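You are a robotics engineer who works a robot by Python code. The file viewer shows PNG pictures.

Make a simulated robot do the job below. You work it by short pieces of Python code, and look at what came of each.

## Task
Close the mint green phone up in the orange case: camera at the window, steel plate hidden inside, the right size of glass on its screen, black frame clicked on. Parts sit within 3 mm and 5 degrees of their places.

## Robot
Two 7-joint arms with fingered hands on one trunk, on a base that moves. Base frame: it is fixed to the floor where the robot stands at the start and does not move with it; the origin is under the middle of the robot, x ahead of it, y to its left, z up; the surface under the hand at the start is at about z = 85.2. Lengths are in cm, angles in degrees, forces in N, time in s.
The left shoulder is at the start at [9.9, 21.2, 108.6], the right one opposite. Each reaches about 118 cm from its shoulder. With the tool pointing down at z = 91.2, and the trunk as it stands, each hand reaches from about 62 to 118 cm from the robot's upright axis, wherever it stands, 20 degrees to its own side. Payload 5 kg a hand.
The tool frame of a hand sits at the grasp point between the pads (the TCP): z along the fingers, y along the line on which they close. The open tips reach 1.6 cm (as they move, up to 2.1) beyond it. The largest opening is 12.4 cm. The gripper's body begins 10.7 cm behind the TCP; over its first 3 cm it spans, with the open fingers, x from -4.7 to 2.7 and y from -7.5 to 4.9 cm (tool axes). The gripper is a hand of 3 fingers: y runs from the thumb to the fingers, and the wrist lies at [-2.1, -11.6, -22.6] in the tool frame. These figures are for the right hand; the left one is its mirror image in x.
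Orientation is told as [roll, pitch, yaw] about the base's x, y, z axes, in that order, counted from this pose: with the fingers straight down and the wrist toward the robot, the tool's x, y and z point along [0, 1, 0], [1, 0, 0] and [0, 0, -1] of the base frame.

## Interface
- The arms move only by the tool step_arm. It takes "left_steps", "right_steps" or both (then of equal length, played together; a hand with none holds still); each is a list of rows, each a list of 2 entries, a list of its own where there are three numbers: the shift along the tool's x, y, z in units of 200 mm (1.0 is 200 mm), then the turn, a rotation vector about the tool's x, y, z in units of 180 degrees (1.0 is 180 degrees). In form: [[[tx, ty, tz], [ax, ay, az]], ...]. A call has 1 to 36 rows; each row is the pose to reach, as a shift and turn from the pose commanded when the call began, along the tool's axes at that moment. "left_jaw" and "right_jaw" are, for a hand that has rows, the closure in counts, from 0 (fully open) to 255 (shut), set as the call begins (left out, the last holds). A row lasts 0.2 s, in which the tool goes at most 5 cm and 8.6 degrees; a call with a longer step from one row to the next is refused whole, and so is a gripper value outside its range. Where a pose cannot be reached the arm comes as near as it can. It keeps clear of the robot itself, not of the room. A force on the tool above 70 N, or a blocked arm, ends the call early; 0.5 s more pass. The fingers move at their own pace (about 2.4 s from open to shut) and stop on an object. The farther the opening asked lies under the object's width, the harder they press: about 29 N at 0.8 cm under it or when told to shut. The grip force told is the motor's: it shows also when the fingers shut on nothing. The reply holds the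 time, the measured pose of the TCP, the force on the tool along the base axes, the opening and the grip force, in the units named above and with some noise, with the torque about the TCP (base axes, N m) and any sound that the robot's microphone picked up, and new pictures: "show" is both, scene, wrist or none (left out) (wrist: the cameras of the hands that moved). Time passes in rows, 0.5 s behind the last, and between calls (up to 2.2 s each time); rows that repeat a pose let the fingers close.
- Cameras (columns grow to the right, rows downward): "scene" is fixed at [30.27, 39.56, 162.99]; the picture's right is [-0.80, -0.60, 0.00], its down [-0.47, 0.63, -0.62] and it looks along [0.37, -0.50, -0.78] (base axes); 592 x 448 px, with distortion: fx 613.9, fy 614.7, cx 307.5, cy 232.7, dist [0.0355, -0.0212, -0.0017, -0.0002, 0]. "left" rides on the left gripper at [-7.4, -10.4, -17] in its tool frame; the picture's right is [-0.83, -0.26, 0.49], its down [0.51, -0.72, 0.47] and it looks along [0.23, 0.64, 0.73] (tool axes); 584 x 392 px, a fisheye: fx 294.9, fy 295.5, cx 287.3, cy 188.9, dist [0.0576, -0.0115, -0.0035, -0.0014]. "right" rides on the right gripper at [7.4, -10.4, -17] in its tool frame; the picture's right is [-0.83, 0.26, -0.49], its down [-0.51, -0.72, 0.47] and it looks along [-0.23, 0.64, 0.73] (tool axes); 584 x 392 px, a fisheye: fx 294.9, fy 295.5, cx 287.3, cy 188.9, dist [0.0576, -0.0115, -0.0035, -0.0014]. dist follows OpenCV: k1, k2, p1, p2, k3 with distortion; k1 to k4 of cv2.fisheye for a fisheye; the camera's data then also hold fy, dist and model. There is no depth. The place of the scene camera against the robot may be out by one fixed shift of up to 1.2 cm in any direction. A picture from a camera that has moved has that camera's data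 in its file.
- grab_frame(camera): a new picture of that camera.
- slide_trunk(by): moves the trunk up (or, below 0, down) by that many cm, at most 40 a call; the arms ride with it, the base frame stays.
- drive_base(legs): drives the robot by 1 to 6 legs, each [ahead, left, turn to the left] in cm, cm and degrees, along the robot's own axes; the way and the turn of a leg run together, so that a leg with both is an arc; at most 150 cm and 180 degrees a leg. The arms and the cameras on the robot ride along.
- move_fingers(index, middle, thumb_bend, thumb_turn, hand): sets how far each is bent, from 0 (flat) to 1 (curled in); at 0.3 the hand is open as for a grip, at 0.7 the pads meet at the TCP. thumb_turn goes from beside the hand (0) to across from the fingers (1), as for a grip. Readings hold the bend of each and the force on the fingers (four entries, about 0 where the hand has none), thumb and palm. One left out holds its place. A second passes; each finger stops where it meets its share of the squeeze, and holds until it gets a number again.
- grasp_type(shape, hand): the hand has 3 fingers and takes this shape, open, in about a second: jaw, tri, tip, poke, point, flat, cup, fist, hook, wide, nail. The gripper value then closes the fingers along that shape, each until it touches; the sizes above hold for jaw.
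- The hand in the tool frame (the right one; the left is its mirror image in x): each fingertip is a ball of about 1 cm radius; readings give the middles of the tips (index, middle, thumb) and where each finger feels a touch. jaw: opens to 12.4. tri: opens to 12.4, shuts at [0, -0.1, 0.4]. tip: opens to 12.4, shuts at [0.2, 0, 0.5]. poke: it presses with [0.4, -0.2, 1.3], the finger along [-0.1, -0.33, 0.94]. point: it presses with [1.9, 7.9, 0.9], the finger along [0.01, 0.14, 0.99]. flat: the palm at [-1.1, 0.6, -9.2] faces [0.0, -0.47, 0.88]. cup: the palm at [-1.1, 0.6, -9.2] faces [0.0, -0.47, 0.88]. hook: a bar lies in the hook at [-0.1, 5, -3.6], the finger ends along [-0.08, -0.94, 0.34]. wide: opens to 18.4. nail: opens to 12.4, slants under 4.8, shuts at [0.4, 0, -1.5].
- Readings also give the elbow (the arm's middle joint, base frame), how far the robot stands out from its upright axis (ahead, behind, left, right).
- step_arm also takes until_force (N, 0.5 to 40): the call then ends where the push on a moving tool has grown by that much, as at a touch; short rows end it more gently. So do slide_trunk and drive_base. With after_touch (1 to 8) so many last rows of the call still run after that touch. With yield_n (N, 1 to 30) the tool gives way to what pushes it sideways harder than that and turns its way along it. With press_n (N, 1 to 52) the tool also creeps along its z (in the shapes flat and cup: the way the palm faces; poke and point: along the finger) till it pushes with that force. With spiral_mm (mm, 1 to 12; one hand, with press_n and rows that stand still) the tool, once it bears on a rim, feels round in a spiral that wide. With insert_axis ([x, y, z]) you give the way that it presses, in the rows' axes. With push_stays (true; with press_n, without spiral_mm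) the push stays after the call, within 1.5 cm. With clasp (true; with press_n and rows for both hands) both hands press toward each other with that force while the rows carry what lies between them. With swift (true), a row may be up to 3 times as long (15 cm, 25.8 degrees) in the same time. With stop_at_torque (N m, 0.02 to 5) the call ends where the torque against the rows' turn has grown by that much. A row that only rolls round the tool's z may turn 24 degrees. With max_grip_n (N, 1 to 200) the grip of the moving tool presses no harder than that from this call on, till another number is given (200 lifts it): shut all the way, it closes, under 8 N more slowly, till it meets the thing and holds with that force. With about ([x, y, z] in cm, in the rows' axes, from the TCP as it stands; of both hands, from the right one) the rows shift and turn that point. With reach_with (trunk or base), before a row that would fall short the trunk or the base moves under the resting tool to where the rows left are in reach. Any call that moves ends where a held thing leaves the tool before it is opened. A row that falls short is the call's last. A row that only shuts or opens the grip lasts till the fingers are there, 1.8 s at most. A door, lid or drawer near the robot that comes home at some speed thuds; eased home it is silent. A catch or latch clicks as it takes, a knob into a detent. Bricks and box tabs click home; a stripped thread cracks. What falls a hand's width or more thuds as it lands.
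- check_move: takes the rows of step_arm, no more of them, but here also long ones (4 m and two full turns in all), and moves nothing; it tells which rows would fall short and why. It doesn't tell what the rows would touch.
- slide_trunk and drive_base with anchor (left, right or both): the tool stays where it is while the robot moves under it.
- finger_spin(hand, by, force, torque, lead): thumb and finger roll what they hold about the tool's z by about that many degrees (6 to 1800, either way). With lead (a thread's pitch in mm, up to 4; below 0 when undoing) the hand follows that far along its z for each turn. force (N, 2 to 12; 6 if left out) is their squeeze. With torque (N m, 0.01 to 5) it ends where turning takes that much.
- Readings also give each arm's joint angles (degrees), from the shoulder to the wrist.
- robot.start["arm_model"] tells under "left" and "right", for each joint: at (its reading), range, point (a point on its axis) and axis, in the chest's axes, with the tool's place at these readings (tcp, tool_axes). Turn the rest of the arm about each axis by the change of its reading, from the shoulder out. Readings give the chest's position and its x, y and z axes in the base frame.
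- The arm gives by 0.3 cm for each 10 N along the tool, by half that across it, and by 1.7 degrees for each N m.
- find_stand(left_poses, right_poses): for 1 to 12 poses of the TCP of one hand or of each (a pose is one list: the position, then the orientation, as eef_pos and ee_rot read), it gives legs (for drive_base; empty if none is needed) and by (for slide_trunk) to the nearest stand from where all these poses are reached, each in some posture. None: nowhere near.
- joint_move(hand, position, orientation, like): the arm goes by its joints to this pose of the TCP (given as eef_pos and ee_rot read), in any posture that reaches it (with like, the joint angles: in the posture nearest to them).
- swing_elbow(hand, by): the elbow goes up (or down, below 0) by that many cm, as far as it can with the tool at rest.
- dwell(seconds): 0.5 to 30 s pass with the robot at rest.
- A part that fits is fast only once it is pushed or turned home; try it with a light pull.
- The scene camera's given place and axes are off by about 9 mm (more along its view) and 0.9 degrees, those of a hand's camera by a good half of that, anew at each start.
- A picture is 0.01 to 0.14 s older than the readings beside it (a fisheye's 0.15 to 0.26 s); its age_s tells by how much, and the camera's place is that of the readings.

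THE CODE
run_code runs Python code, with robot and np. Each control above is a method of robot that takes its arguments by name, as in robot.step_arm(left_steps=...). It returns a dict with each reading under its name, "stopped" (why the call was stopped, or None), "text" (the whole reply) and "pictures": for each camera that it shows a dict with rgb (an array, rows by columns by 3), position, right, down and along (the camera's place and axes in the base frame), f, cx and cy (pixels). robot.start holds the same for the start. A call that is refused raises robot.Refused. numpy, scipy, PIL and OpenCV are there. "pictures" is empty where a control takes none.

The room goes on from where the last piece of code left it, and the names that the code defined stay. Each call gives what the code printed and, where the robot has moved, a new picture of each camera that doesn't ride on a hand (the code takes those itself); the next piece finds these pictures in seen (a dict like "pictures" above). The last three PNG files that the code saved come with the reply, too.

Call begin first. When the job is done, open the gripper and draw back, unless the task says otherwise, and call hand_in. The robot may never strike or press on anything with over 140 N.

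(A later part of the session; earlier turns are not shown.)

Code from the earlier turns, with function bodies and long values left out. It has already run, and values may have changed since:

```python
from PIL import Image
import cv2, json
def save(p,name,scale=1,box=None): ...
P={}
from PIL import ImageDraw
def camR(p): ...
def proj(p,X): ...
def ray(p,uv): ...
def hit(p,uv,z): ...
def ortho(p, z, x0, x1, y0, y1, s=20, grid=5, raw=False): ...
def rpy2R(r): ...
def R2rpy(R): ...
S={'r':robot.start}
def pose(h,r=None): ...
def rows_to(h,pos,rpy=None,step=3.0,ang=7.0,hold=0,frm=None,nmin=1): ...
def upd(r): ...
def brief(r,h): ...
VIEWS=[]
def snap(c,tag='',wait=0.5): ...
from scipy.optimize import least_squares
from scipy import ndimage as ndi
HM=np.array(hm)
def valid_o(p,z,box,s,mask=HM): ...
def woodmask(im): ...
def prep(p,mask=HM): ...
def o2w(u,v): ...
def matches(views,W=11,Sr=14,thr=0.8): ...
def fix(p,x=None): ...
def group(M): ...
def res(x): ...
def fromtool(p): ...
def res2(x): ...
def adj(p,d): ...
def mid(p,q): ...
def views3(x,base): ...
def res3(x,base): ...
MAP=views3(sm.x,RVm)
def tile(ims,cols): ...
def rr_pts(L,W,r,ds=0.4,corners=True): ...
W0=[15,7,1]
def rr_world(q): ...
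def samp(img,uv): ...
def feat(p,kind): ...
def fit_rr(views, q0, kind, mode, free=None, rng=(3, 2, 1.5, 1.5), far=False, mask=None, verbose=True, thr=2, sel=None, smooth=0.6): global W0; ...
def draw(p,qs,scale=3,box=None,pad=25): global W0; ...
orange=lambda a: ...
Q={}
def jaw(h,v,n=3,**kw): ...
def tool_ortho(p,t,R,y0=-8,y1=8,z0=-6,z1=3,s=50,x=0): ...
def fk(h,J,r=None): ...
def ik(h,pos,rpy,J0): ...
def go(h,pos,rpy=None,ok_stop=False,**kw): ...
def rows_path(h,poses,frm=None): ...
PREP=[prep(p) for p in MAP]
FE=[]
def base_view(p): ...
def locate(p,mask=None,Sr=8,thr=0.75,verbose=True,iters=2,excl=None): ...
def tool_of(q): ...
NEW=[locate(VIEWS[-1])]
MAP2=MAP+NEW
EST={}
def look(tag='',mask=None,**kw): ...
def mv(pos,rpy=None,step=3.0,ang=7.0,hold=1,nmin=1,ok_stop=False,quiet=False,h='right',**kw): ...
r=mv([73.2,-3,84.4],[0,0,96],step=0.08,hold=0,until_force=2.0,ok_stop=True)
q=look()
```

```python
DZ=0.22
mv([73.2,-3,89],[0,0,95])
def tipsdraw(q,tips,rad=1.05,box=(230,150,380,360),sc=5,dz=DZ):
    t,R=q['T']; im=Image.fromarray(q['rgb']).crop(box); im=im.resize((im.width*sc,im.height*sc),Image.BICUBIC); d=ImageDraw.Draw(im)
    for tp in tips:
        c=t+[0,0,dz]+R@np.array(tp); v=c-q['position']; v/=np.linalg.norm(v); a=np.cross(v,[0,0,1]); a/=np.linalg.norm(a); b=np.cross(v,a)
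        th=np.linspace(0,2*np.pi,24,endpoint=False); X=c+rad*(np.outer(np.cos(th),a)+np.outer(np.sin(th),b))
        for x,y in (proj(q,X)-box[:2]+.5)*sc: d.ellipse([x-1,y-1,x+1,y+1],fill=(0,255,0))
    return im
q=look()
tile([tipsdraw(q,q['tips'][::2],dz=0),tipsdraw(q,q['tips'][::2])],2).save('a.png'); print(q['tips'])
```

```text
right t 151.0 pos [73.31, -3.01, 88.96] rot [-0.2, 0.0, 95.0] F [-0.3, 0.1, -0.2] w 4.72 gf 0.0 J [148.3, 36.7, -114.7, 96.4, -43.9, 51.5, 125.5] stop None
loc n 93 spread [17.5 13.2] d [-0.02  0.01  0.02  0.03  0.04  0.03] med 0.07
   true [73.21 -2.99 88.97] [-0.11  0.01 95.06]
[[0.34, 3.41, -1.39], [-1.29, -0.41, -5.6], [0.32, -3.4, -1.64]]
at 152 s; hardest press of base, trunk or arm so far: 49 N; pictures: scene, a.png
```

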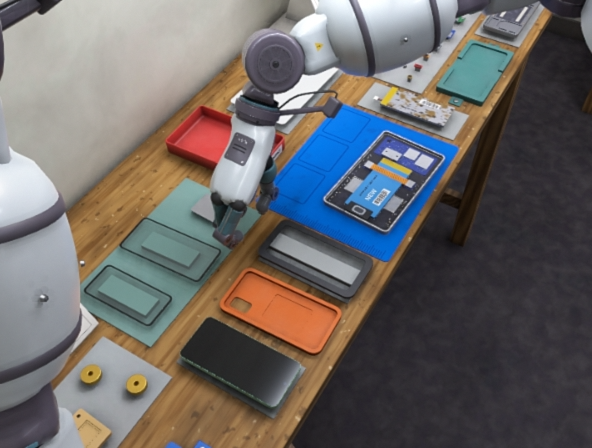

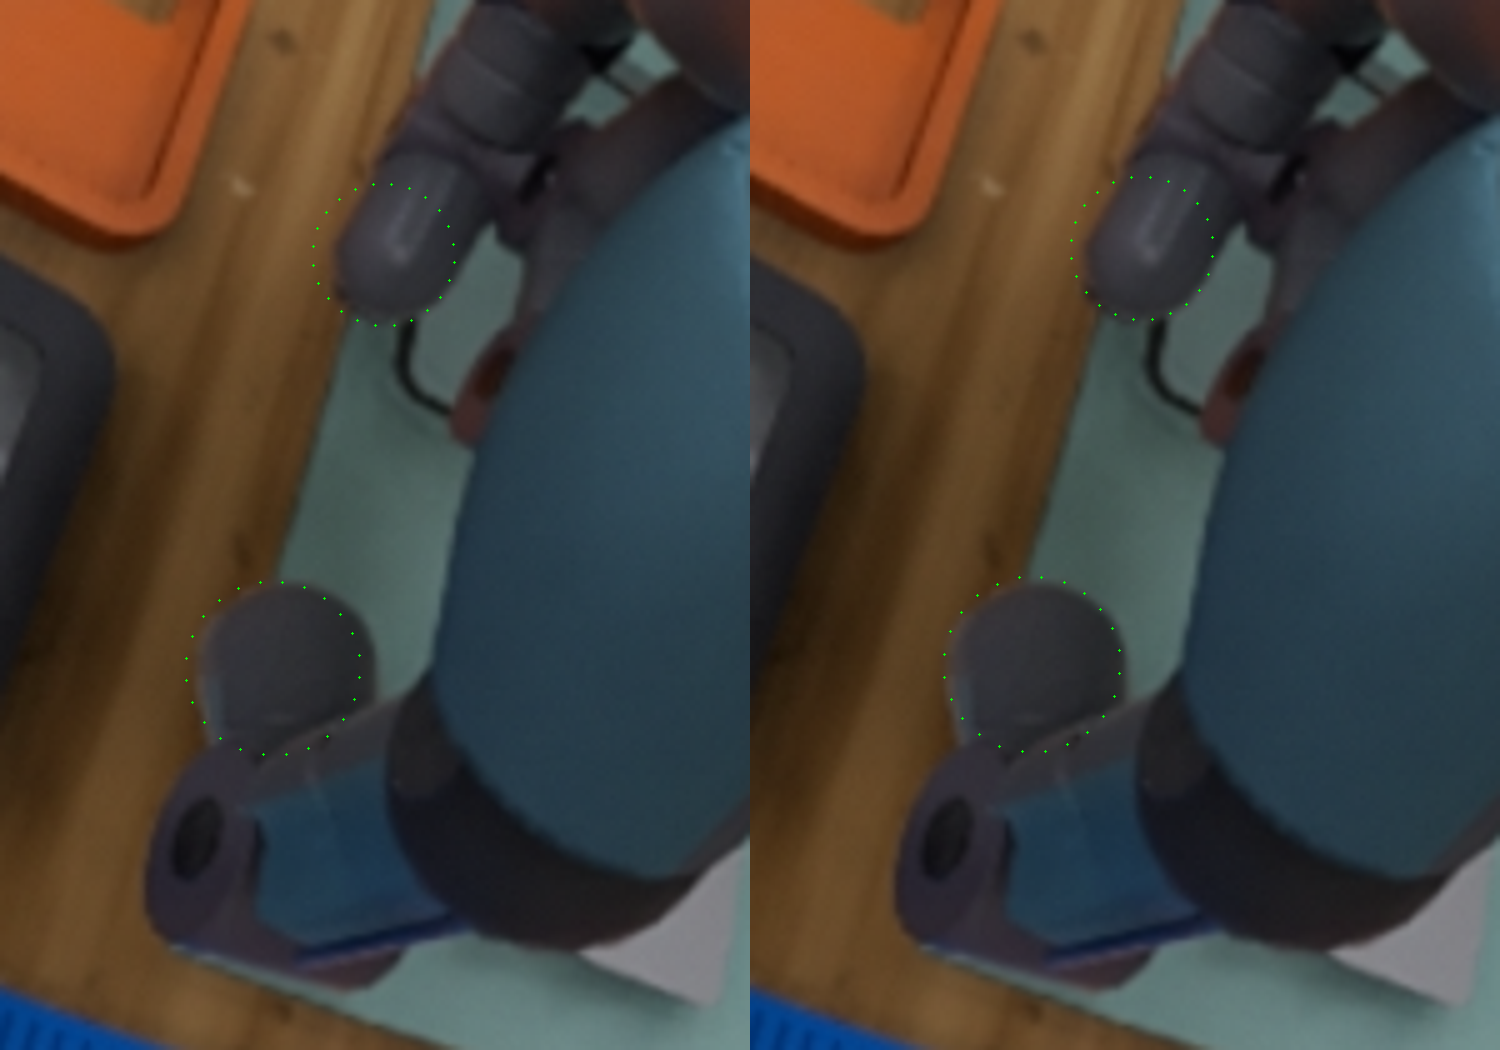

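```python
def at(c,yaw,off):
    R=rpy2R([0,0,yaw]); return np.array(c,float)-R@np.array(off,float)
yp=93.4; tp=at([82.05,-3.9,86.1],yp,[0.28,0,-0.72]); print(tp)
mv(tp+[0,0,3.5],[0,0,yp]); q=look()
mv(tp+[0,0,1.3],[0,0,yp]); q=look(); a=tipsdraw(q,q['tips'][::2],box=(210,150,380,360))
mv(tp,[0,0,yp],step=0.2,until_force=2.0); q=look(); b=tipsdraw(q,q['tips'][::2],box=(210,150,380,360))
tile([a,b],2).save('a.png'); print(S['r']['right_finger forces'])
```

```text
[82.32950715 -3.88339422 85.38      ]
right t 153.0 pos [82.43, -3.83, 88.99] rot [0.2, 0.2, 93.6] F [0.8, -0.3, -0.3] w 4.72 gf 0.0 J [143.3, 30.9, -111.7, 79.2, -41.3, 58.7, 118.9] stop None
loc n 56 spread [12.7 12.9] d [-0.06 -0.04 -0.03 -0.08  0.01  0.03] med 0.1
   true [82.35 -3.86 88.86] [ 0.1   0.21 93.53]
right t 154.9 pos [82.3, -3.85, 86.86] rot [-0.3, -0.1, 93.5] F [-0.1, -0.1, 0.1] w 4.54 gf 0.1 J [141.0, 31.2, -112.0, 79.6, -42.2, 56.6, 117.8] stop None
loc n 32 spread [13.4  9.4] d [-0.03 -0.07  0.02  0.02 -0.01  0.01] med 0.12
   true [82.26 -3.9  86.75] [-0.29 -0.12 93.48]
right t 157.9 pos [82.42, -3.87, 85.37] rot [-0.2, 0.1, 93.3] F [0.7, 0.3, 0.1] w 4.54 gf 0.1 J [140.1, 31.0, -112.3, 79.5, -42.5, 56.0, 117.7] stop None
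loc n 30 spread [13.4  6.9] d [-0.1  -0.01  0.    0.02  0.09 -0.05] med 0.1
   true [82.31 -3.96 85.37] [-0.03  0.04 93.22]
[0.0, 0.0, 0.1, 0.1, 0.1, 0.0]
at 158 s; hardest press of base, trunk or arm so far: 49 N; pictures: scene, a.png
```

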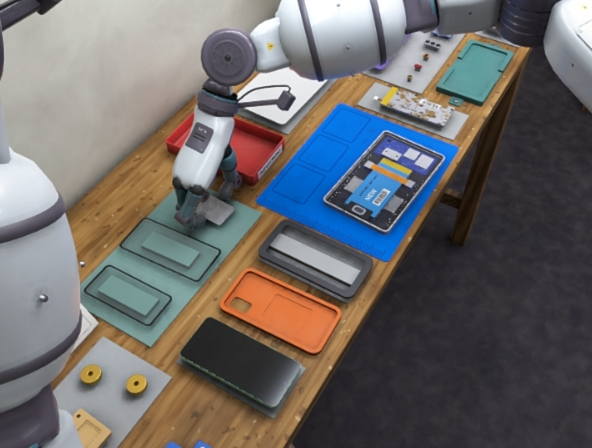

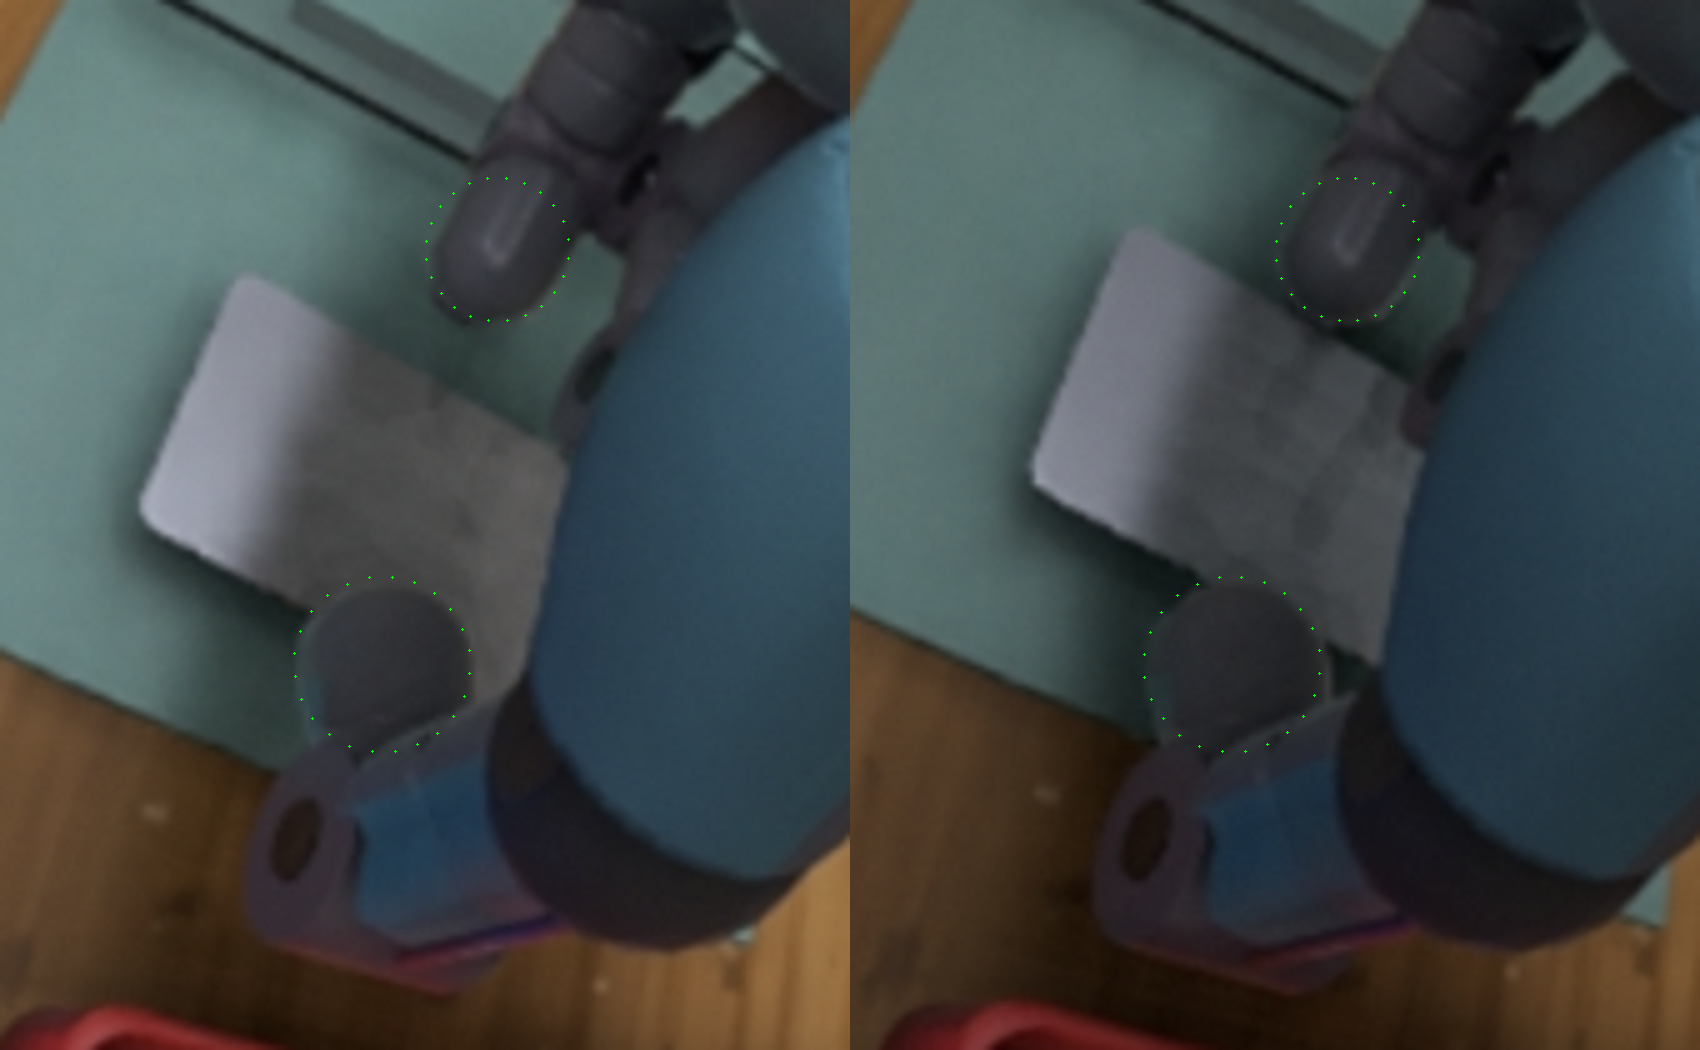

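```python
def hand(r=None):
    r=r or S['r']; print('   w',r['right_grip_width'],'gf',r['right_gripper_force'],'ff',r['right_finger forces'],'tips',r['right_fingertips'],'touch',r.get('right_touch'),'F',r.get('right_mean force',r['right_force']))
    for l in r['text'].split('\n'):
        if any(w in l.lower() for w in ('sound','heard','click','thud','microphone')): print('   >>',l)
r=jaw('right',255,10,max_grip_n=5); hand()
q=look(); hand(); tipsdraw(q,q['tips'][::2],box=(210,150,380,360)).save('a.png')
```

```text
w 3.37 gf 5.0 ff [5.5, 0.0, 0.0, 0.0, 9.4, 0.0] tips [[0.34, 2.58, -1.54], [-1.31, -0.4, -6.82], [0.28, -2.79, -1.69]] touch [[0.31, 2.21, -0.84], None, [0.61, -2.26, -0.79]] F [0.15, -0.5, 2.88]
loc n 32 spread [13.7  7.6] d [-0.08 -0.03  0.03  0.03  0.07 -0.06] med 0.09
   true [82.3  -3.95 85.54] [-0.09 -0.03 93.22]
   w 3.37 gf 4.9 ff [5.5, 0.0, 0.1, 0.1, 9.4, 0.1] tips [[0.34, 2.58, -1.54], [-1.31, -0.4, -6.82], [0.28, -2.79, -1.69]] touch [[0.22, 2.17, -0.81], None, [0.5, -2.25, -0.88]] F [0.08, -1.05, 3.94]
at 162 s; hardest press of base, trunk or arm so far: 49 N; pictures: scene, a.png
```

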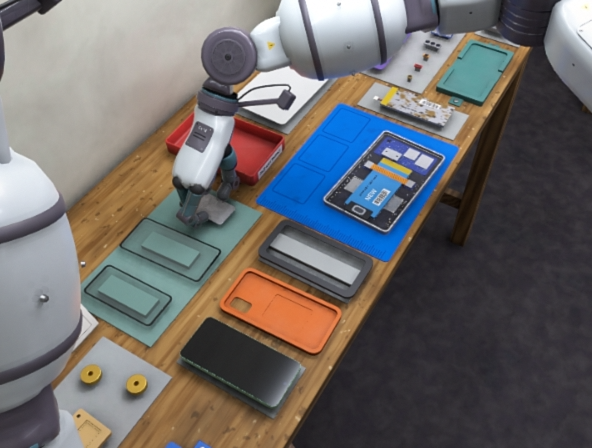

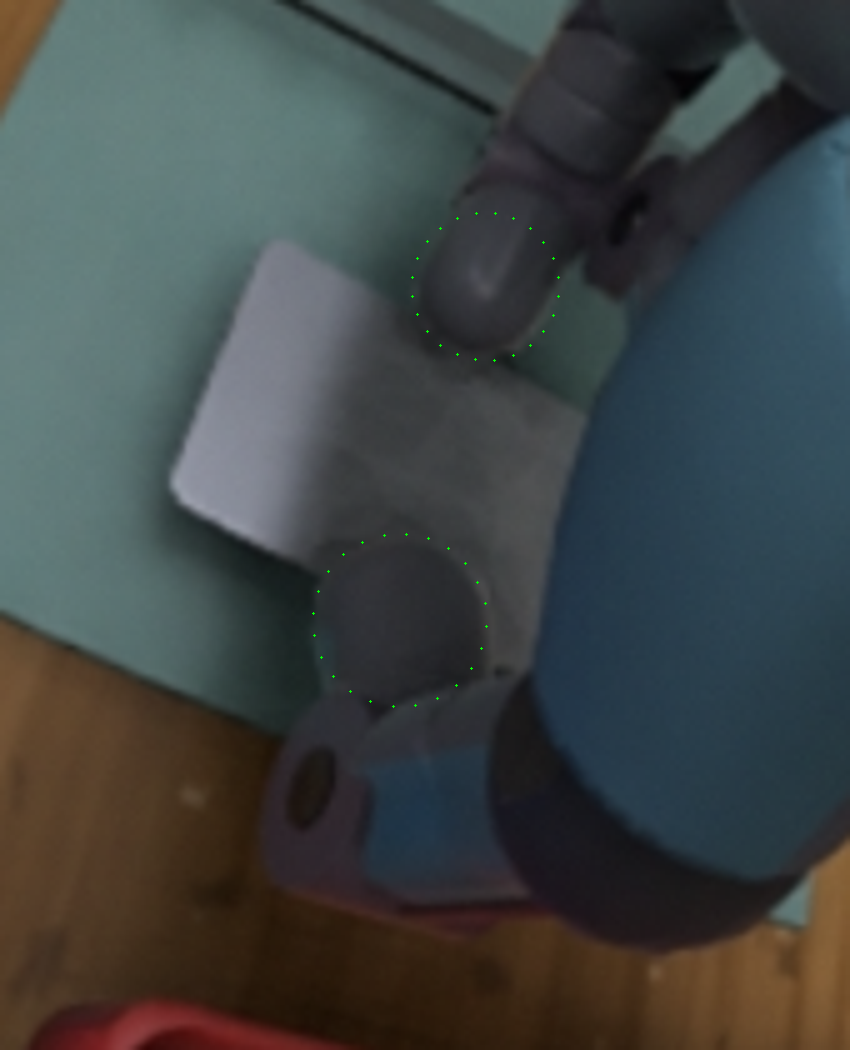

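```python
t,R=EST['right']
mv(t+[0,0,0.6],step=0.15); hand()
mv(t+[0,0,3],step=0.6); hand()
q=look(); hand(); tipsdraw(q,q['tips'][::2],box=(210,150,380,360)).save('a.png'); QP=q
```

```text
right t 162.7 pos [82.4, -3.88, 85.79] rot [-0.1, 0.1, 93.3] F [-0.7, -0.1, -0.1] w 3.29 gf 5.0 J [140.4, 31.0, -112.1, 79.5, -42.4, 56.3, 117.9] stop None
   w 3.29 gf 5.0 ff [7.1, 0.0, 0.0, 0.1, 6.9, 0.0] tips [[0.38, 2.62, -1.41], [-1.31, -0.4, -6.82], [0.28, -2.79, -1.69]] touch [[0.1, 2.24, -0.67], None, [0.56, -2.21, -0.68]] F [-0.7, -0.1, -0.1]
right t 164.1 pos [82.48, -3.78, 88.38] rot [-0.1, 0.1, 93.3] F [0.3, 0.0, 0.1] w 3.29 gf 5.0 J [141.9, 31.1, -111.5, 79.3, -42.0, 57.8, 118.8] stop None
   w 3.29 gf 5.0 ff [7.3, 0.1, 0.1, 0.1, 6.7, 0.0] tips [[0.38, 2.62, -1.41], [-1.31, -0.4, -6.82], [0.28, -2.79, -1.69]] touch [[0.11, 2.2, -0.72], None, [0.61, -2.2, -0.72]] F [0.3, 0.0, 0.1]
loc n 51 spread [12.9 13. ] d [-0.06 -0.07 -0.02  0.02  0.07  0.02] med 0.09
   true [82.33 -3.9  88.31] [-0.01  0.07 93.26]
   w 3.29 gf 5.2 ff [7.3, 0.0, 0.1, 0.0, 6.9, 0.0] tips [[0.38, 2.62, -1.41], [-1.31, -0.4, -6.82], [0.28, -2.79, -1.69]] touch [[0.14, 2.18, -0.76], None, [0.66, -2.3, -0.71]] F [0.26, -0.53, -0.06]
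at 165 s; hardest press of base, trunk or arm so far: 49 N; pictures: scene, a.png
```

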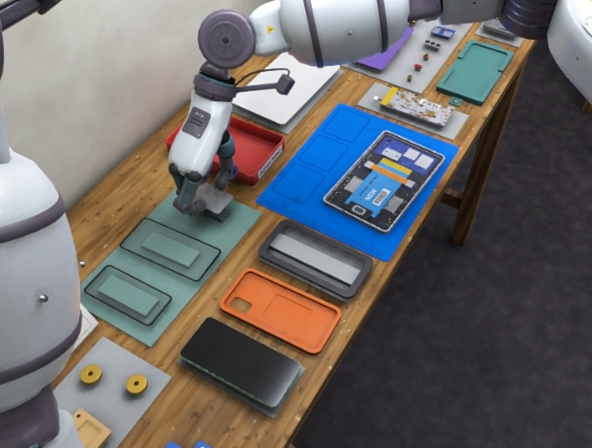

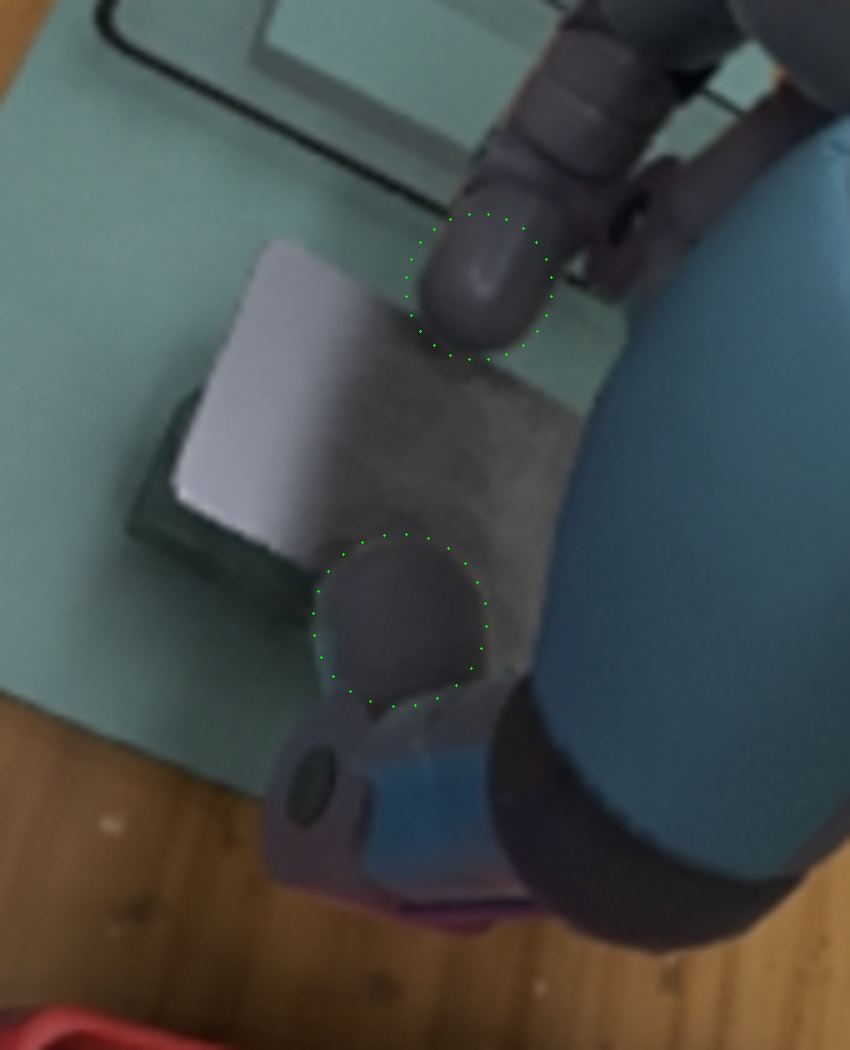

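```python
yc=98.0; tp=at([60.41,4.10,85.23],yc,[0.28,0,-0.7]); print(tp)
mv([76,-1,90],[0,0,95],step=2); mv(tp+[0,0,4],[0,0,yc],step=2); hand()
q=look(); 
mv(tp+[0,0,1.2],[0,0,yc],step=0.7); q=look(); hand()
def handmask(polys):
    m=Image.fromarray(HM.copy()); d=ImageDraw.Draw(m)
    for pl in polys: d.polygon(pl,fill=0)
    return np.array(m)
def tipmask(q,rad=1.25):
    t,R=q['T']; m=Image.new('L',(584,392),255); d=ImageDraw.Draw(m)
    d.polygon([(318,195),(315,150),(350,100),(385,92),(470,120),(584,160),(584,392),(520,385),(470,345),(430,260),(350,322),(315,345),(260,335),(262,295),(308,280)],fill=0)
    for tp in q['tips']:
        c=t+[0,0,DZ]+R@np.array(tp)
        for k in np.linspace(0,3,7):
            cc=c+R@np.array([0,np.sign(tp[1])*k*0.5,-k]); u=proj(q,cc); rr=rad*q['f']/np.linalg.norm(cc-q['position'])
            d.ellipse([u[0]-rr,u[1]-rr,u[0]+rr,u[1]+rr],fill=0)
    return np.array(m)
q['mask']=tipmask(q)
t,R=q['T']; c=t+[0,0,DZ]+R@np.array([0.28,0,-0.75])
qp=fit_rr([q],[*c,8,6.2,4.4,0.5],orange,1,free=[0,1,3],rng=(4,2,1.5),thr=4)
qp2=fit_rr([q],qp,orange,1,free=[0,1,2,3,7,8],rng=(2,1.5),thr=4)
qc=fit_rr([q],Q['casein'],'gray',1,far=1,free=[0,1,3],rng=(2,1.5))
draw(q,[qp,Q['recess'],qc],5).save('a.png')
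```

```text
[60.68727506  4.13896847 84.53      ]
right t 166.0 pos [76.06, -0.86, 90.08] rot [-0.1, -0.1, 94.5] F [0.8, 0.4, -0.7] w 3.32 gf 5.1 J [145.5, 33.3, -112.2, 90.9, -44.0, 53.3, 125.4] stop None
right t 168.5 pos [60.85, 4.27, 88.68] rot [0.2, 0.0, 97.9] F [-0.1, 0.5, -0.8] w 3.32 gf 5.0 J [151.4, 34.6, -116.6, 113.6, -50.7, 40.3, 139.5] stop None
   w 3.32 gf 5.0 ff [9.2, 0.0, 0.0, 0.1, 8.4, 0.0] tips [[0.38, 2.62, -1.41], [-1.31, -0.4, -6.82], [0.28, -2.79, -1.69]] touch [[0.11, 2.22, -0.7], None, [0.71, -2.18, -0.84]] F [-0.1, 0.5, -0.8]
loc n 45 spread [18.4  9. ] d [-0.04 -0.03 -0.03  0.02  0.03  0.01] med 0.04
   true [60.75  4.18 88.62] [ 0.2  -0.05 97.9 ]
right t 170.3 pos [60.79, 4.26, 85.79] rot [0.2, 0.1, 97.8] F [0.1, -0.4, -0.1] w 3.32 gf 4.5 J [150.3, 33.9, -118.6, 113.7, -51.6, 37.8, 138.6] stop None
loc n 31 spread [ 7.1 11. ] d [-0.05  0.03 -0.02  0.   -0.02 -0.  ] med 0.13
   true [60.74  4.21 85.77] [ 0.14  0.01 97.84]
   w 3.32 gf 4.8 ff [9.5, 0.0, 0.1, 0.0, 8.4, 0.0] tips [[0.38, 2.62, -1.41], [-1.31, -0.4, -6.82], [0.28, -2.79, -1.69]] touch [[0.1, 2.19, -0.74], None, [0.75, -2.27, -0.76]] F [0.29, 0.09, -0.11]
[60.426  4.1   86.741  6.924  6.2    4.4    0.5    0.     0.   ] n 22 med 0.146
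[60.576  4.865 85.547  8.752  6.2    4.4    0.5    7.249  3.119] n 23 med 0.076
[61.618  4.297 85.939  8.121 15.659  7.302  0.899  0.     0.   ] n 32 med 0.099
at 171 s; hardest press of base, trunk or arm so far: 49 N; pictures: scene, a.png
```

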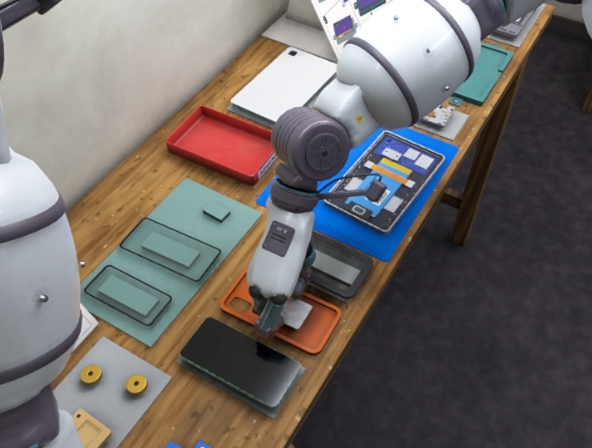

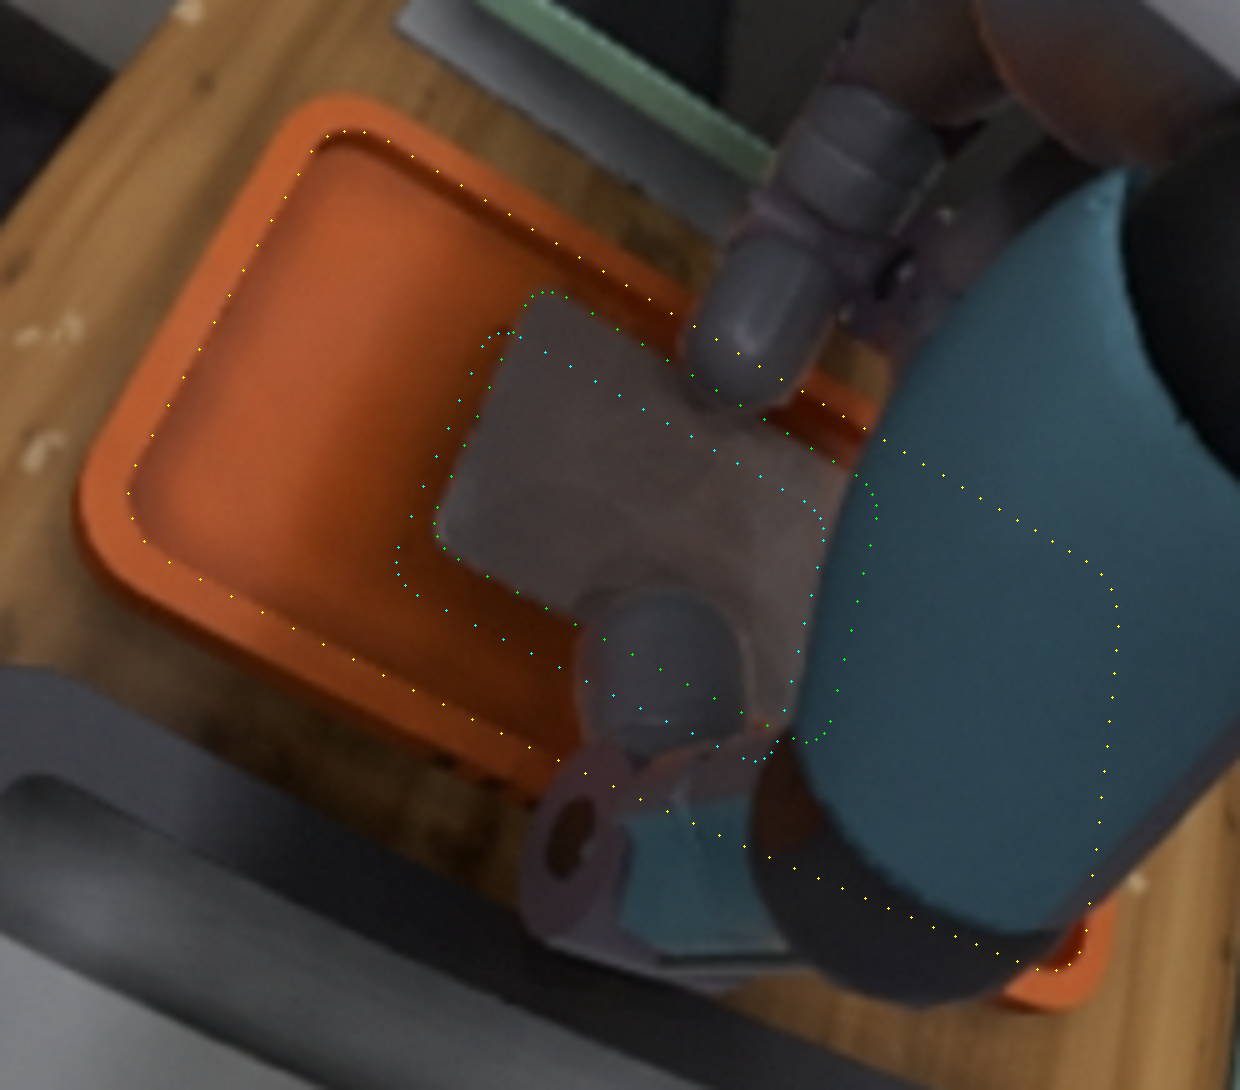

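```python
ps=dict(P['scene']); ps['cam']='scene'
full=np.full((448,592),255,np.uint8)
def scene_cal(p,x=np.zeros(6)):
    global W0
    spec=[('glass','gray','ridge',0),('glass2','gray','ridge',0),('screen','gray',1,0),('casein','gray',1,1),('frame',lambda a:a[...,0]-a[...,2],1,1),('plate','gray',-1,0),('mat',lambda a:a[...,0]-a[...,1],1,0)]
    for R_ in (5,3,2,1.5):
        q=adj(p,x); O=[]
        for k,kind,mode,far in spec:
            W0=list(Q[k][4:7]); X,N=rr_world(Q[k]); f=cv2.GaussianBlur(feat(p,kind),(0,0),0.6); uv=proj(q,X)
            t=proj(q,X+0.05*np.cross([0,0,1],N))-uv; t/=np.linalg.norm(t,axis=1,keepdims=True); nn=np.c_[t[:,1],-t[:,0]]; nn*=np.sign(((proj(q,X+.05*N)-uv)*nn).sum(1))[:,None]
            ss=np.arange(-R_-.5,R_+.51,.1); prof=lambda off:np.mean([samp(f,uv[:,None]+(ss+off)[None,:,None]*nn[:,None]+k_*t[:,None]) for k_ in (-1,0,1)],0)
            g=(prof(1.5)+prof(-1.5))/2-prof(0) if mode=='ridge' else mode*(prof(.6)-prof(-.6))
            kk=g.argmax(1); ok=(kk>2)&(kk<len(ss)-3)&(g.max(1)>2)
            if far: ok&=((X-q['position'])*N).sum(1)>0
            O.append((X[ok],(uv+ss[kk][:,None]*nn)[ok],nn[ok]))
        X,U,NN=[np.vstack(a) for a in zip(*O)]
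        s=least_squares(lambda x:np.r_[((proj(adj(p,x),X)-U)*NN).sum(1),x*0.3],x,loss='cauchy',f_scale=0.3); x=s.x
    print(x.round(2),len(X),np.median(abs(s.fun))); return x
XS=scene_cal(ps)
def scene(n=3):
    ims=[robot.grab_frame(camera='scene')['pictures']['scene'] for _ in range(n)]
    p=adj(dict(ims[-1]),XS); p['cam']='scene'; p['rgb']=np.mean([i['rgb'] for i in ims],0).round().astype(np.uint8); return p
sc_=scene()
print(fit_rr([sc_],Q['glass2'],'gray','ridge',free=[0,1,3],rng=(2,1.5))-Q['glass2'])
sel=lambda X,N,p:(X[:,0]<61) if p['cam']=='scene' else np.ones(len(X),bool)
qp3=fit_rr([q,sc_],qp,orange,1,free=[0,1,2,3,7,8],rng=(2,1.5),thr=6,sel=sel)
tile([draw(sc_,[qp3,qp],8),draw(q,[qp3,qp],5)],2).save('a.png')
```

```text
[-0.44  0.08 -0.23 -0.07 -0.33 -0.38] 612 0.0949375198451819
[80.918 15.905 86.423  7.143 12.219  5.518  0.719  0.     0.   ] n 84 med 0.005
[ 0.00018057  0.00038853  0.         -0.0002365   0.          0.          0.          0.          0.        ]
[60.408  4.048 86.853  7.103  6.2    4.4    0.5   -0.203 -0.544] n 46 med 0.247
at 171 s; hardest press of base, trunk or arm so far: 49 N; pictures: a.png
```

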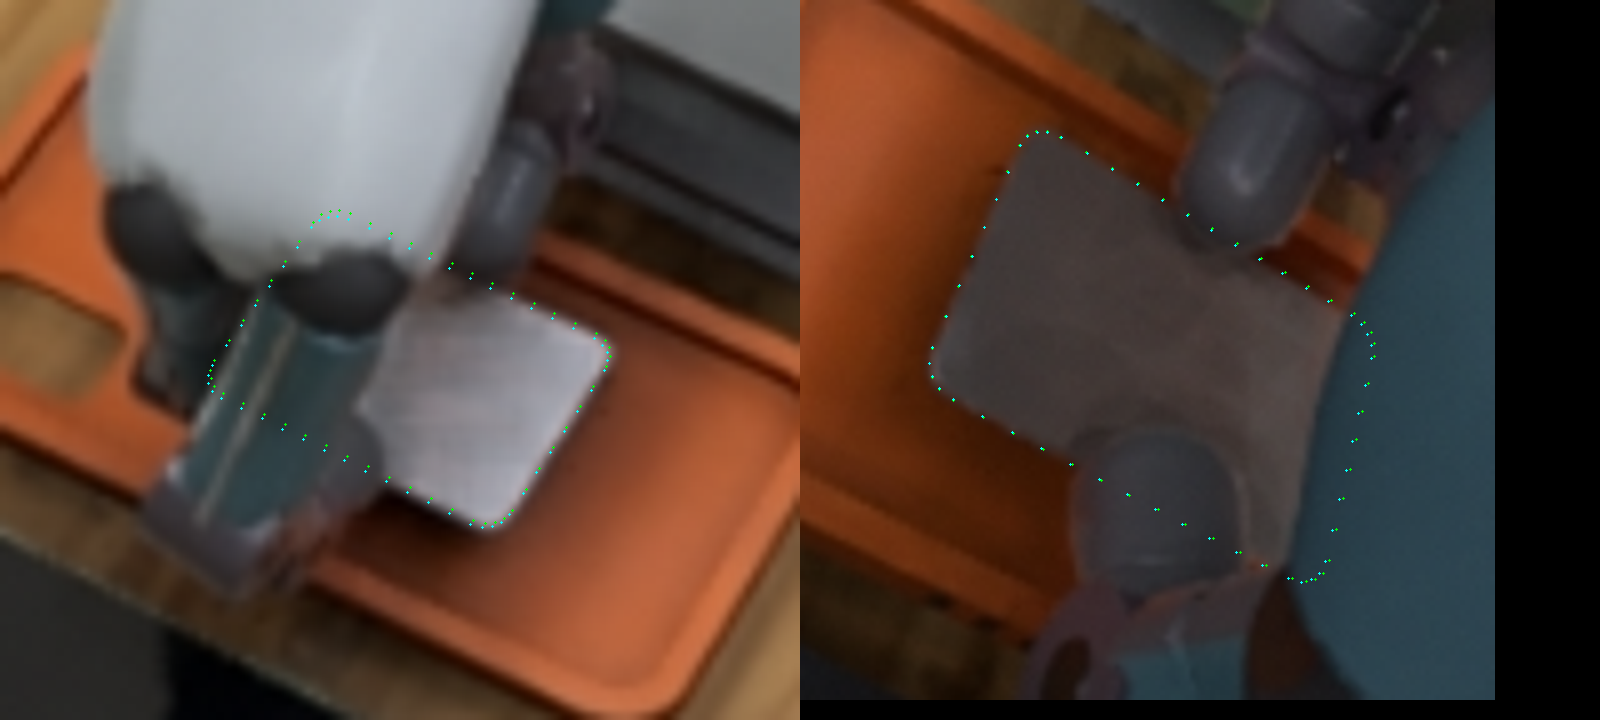

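```python
t,R=EST['right']; y1=R2rpy(R)[2]+0.9
tgt=np.array([t[0]+0.01,t[1]+0.04,85.3]); mv(tgt,[0,0,y1],step=0.25)
q=look(); q['mask']=tipmask(q); sc_=scene()
qp=fit_rr([q,sc_],qp3-[0,0,.47,-.9,0,0,0,0,0],orange,1,free=[0,1,2,3],rng=(2,1.5),thr=6,sel=sel)
t,R=EST['right']; d=Q['recess'][:2]-qp[:2]; print(d)
r=mv([t[0]+d[0],t[1]+d[1],84.5],None,step=0.06,hold=0,until_force=1.5,ok_stop=True); hand()
q=look(); hand(); q['mask']=tipmask(q); sc_=scene()
qp=fit_rr([q,sc_],qp-[0,0,t[2]-EST['right'][0][2],0,0,0,0,0,0],orange,1,free=[0,1,2,3],rng=(2,1.5),thr=6,sel=sel)
tile([draw(sc_,[qp,Q['recess']],8),draw(q,[qp,Q['recess']],5)],2).save('a.png')
```

```text
right t 171.8 pos [60.8, 4.25, 85.28] rot [-0.1, 0.0, 99.0] F [0.1, 0.4, -0.4] w 3.25 gf 4.8 J [149.5, 33.9, -118.3, 113.4, -51.7, 38.1, 137.2] stop None
loc n 23 spread [ 7.7 12.7] d [-0.04 -0.17  0.06  0.01  0.06 -0.09] med 0.07
   true [60.75  4.08 85.34] [-0.02 -0.12 98.92]
[60.492  4.001 86.133  9.519  6.2    4.4    0.5   -0.203 -0.544] n 47 med 0.382
[-0.07120399  0.09623546]
right t 174.0 pos [60.9, 4.28, 85.16] rot [-0.1, 0.0, 99.0] F [0.0, 0.3, 0.5] w 3.25 gf 5.4 J [149.4, 33.9, -118.4, 113.4, -51.8, 38.0, 137.2] stop stopped in row 6 (right hand): the force on the tool changed by as much as was asked; the commanded pose now lies on the row's line, as far along as the tool got
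   w 3.25 gf 5.4 ff [6.9, 0.0, 0.1, 0.1, 6.9, 0.0] tips [[0.48, 2.61, -1.43], [-1.31, -0.4, -6.82], [0.28, -2.76, -1.58]] touch [[0.14, 2.08, -0.65], None, [0.6, -2.32, -0.73]] F [0.0, 0.3, 0.5]
loc n 19 spread [6.1 9.7] d [-0.07 -0.09 -0.07  0.03  0.07 -0.04] med 0.05
   true [60.79  4.2  85.08] [-0.02 -0.1  99.  ]
   w 3.25 gf 5.1 ff [6.9, 0.0, 0.0, 0.0, 6.9, 0.1] tips [[0.48, 2.61, -1.43], [-1.31, -0.4, -6.82], [0.28, -2.76, -1.58]] touch [[0.14, 2.08, -0.71], None, [0.64, -2.32, -0.74]] F [0.12, -0.02, 0.51]
[60.512  4.037 86.012  9.059  6.2    4.4    0.5   -0.203 -0.544] n 47 med 0.323
at 174 s; hardest press of base, trunk or arm so far: 49 N; pictures: scene, a.png
```

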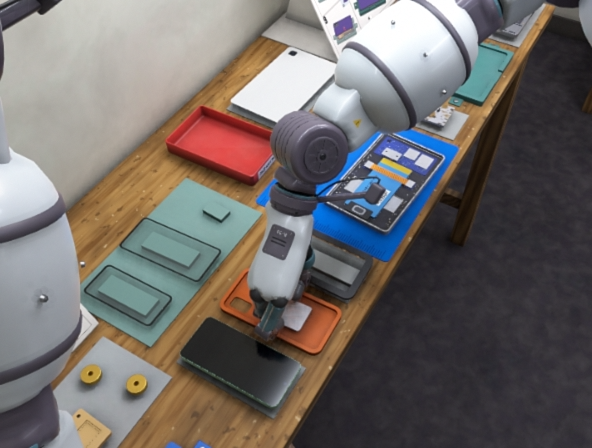

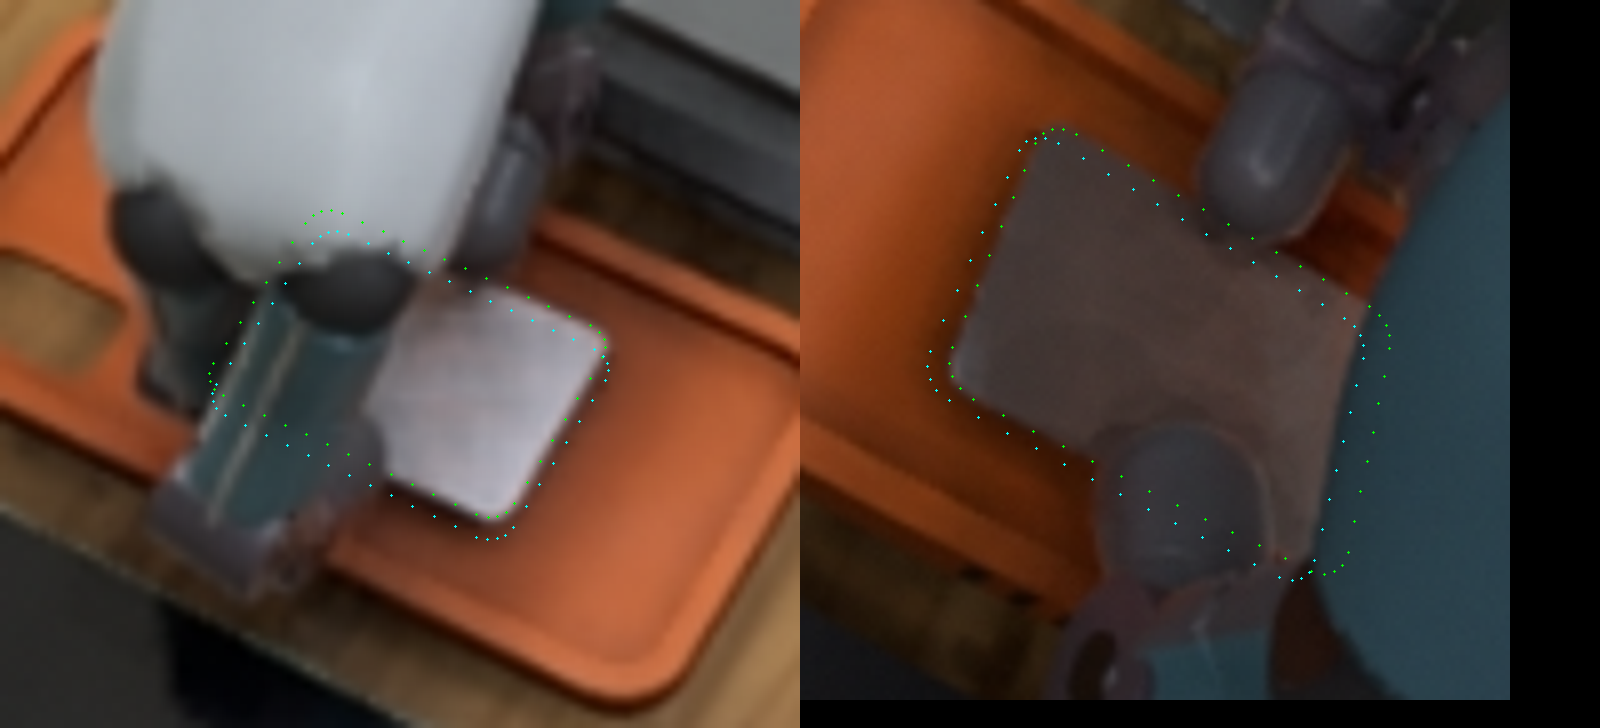

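```python
qp3=fit_rr([q,sc_],qp,orange,1,free=[0,1,2,3,7,8],rng=(2,1.5,1.5),thr=6,sel=sel)
qc=fit_rr([q,sc_],Q['casein'],'gray',1,far=1,free=[0,1,3],rng=(2,1.5))
tile([draw(sc_,[qp3,qc],6),draw(q,[qp3,qc],4)],2).save('a.png')
```

```text
[60.518  4.043 86.094  9.178  6.2    4.4    0.5    0.224 -2.477] n 47 med 0.237
[61.625  4.265 85.939  8.008 15.659  7.302  0.899  0.     0.   ] n 65 med 0.096
at 174 s; hardest press of base, trunk or arm so far: 49 N; pictures: none, as the robot has not moved
```

View /workdir/runs/start0/a.png

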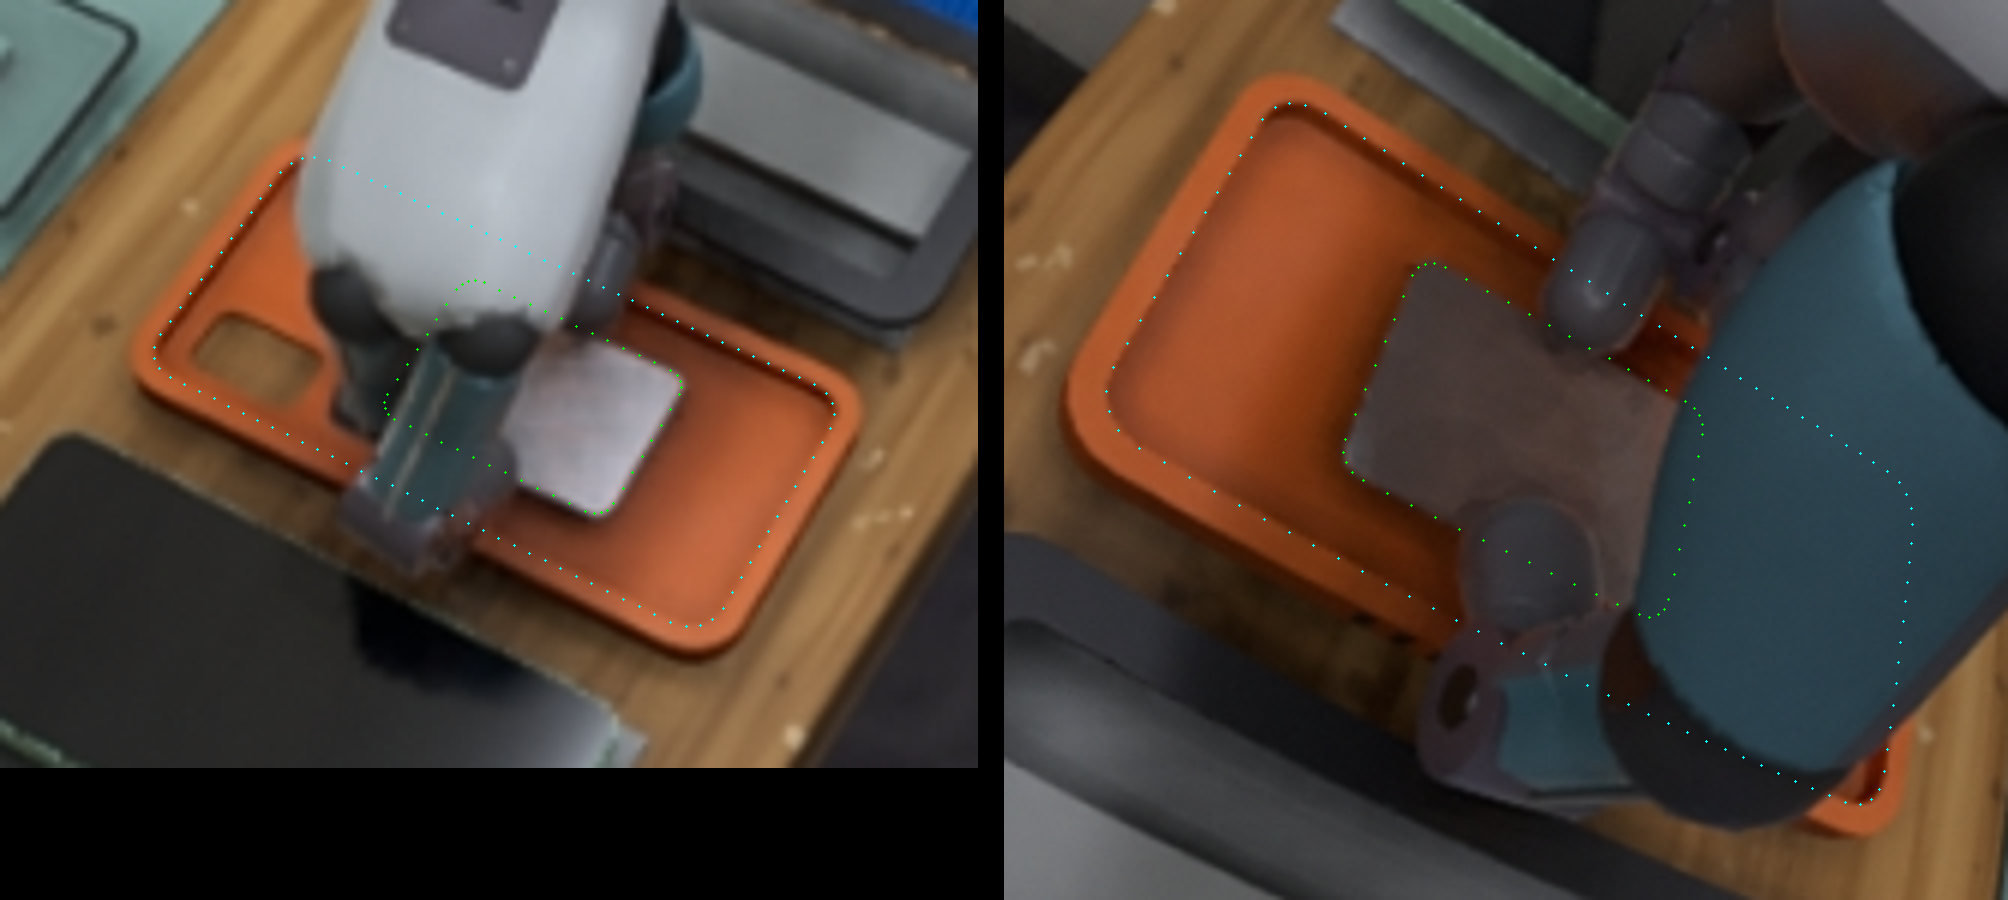

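```python
def fitplate(q0):
    q=look(); q['mask']=tipmask(q); s_=scene()
    qp=fit_rr([q,s_],q0,orange,1,free=[0,1,2,3,7,8],rng=(3,2,1.5),thr=6,sel=sel); return q,s_,qp
t,R=EST['right']
r=mv([t[0]-0.10,t[1]+0.05,t[2]],[0,0,R2rpy(R)[2]-1.1],nmin=2); t,R=EST['right']
r=mv([t[0],t[1],84.6],None,step=0.06,hold=0,until_force=2.5,ok_stop=True); hand()
q,sc_,qp=fitplate(qp3-[0.1,-.05,0.3,1.1,0,0,0,0,0]); hand()
tile([draw(sc_,[qp,Q['recess']],8),draw(q,[qp,Q['recess']],5)],2).save('a.png')
```

```text
right t 175.3 pos [60.67, 4.44, 85.1] rot [-0.1, 0.0, 97.8] F [-0.3, 0.0, -1.4] w 3.13 gf 4.9 J [150.0, 33.7, -119.1, 113.9, -52.4, 36.9, 138.8] stop None
right t 176.5 pos [60.69, 4.44, 85.08] rot [-0.1, 0.0, 97.8] F [0.0, 0.2, 0.7] w 3.13 gf 5.1 J [150.0, 33.7, -119.1, 113.9, -52.4, 36.9, 138.8] stop stopped in row 4 (right hand): the force on the tool changed by as much as was asked; the commanded pose now lies on the row's line, as far along as the tool got
   w 3.13 gf 5.1 ff [9.7, 0.1, 0.0, 0.0, 10.2, 0.0] tips [[0.45, 2.46, -1.47], [-1.31, -0.4, -6.82], [0.28, -2.76, -1.58]] touch [[0.21, 2.13, -0.64], None, [0.62, -2.33, -0.69]] F [0.0, 0.2, 0.7]
loc n 23 spread [ 7.7 12.7] d [-0.06 -0.21  0.06 -0.06  0.01 -0.03] med 0.06
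   true [60.66  4.21 85.12] [-0.09 -0.02 97.81]
[60.358  4.08  85.955  7.817  6.2    4.4    0.5    1.038 -0.363] n 47 med 0.202
   w 3.13 gf 5.0 ff [9.8, 0.0, 0.0, 0.0, 10.1, 0.0] tips [[0.45, 2.46, -1.47], [-1.31, -0.4, -6.82], [0.28, -2.76, -1.58]] touch [[0.13, 2.1, -0.75], None, [0.54, -2.31, -0.67]] F [0.28, 0.5, 0.2]
at 177 s; hardest press of base, trunk or arm so far: 49 N; pictures: scene, a.png
```

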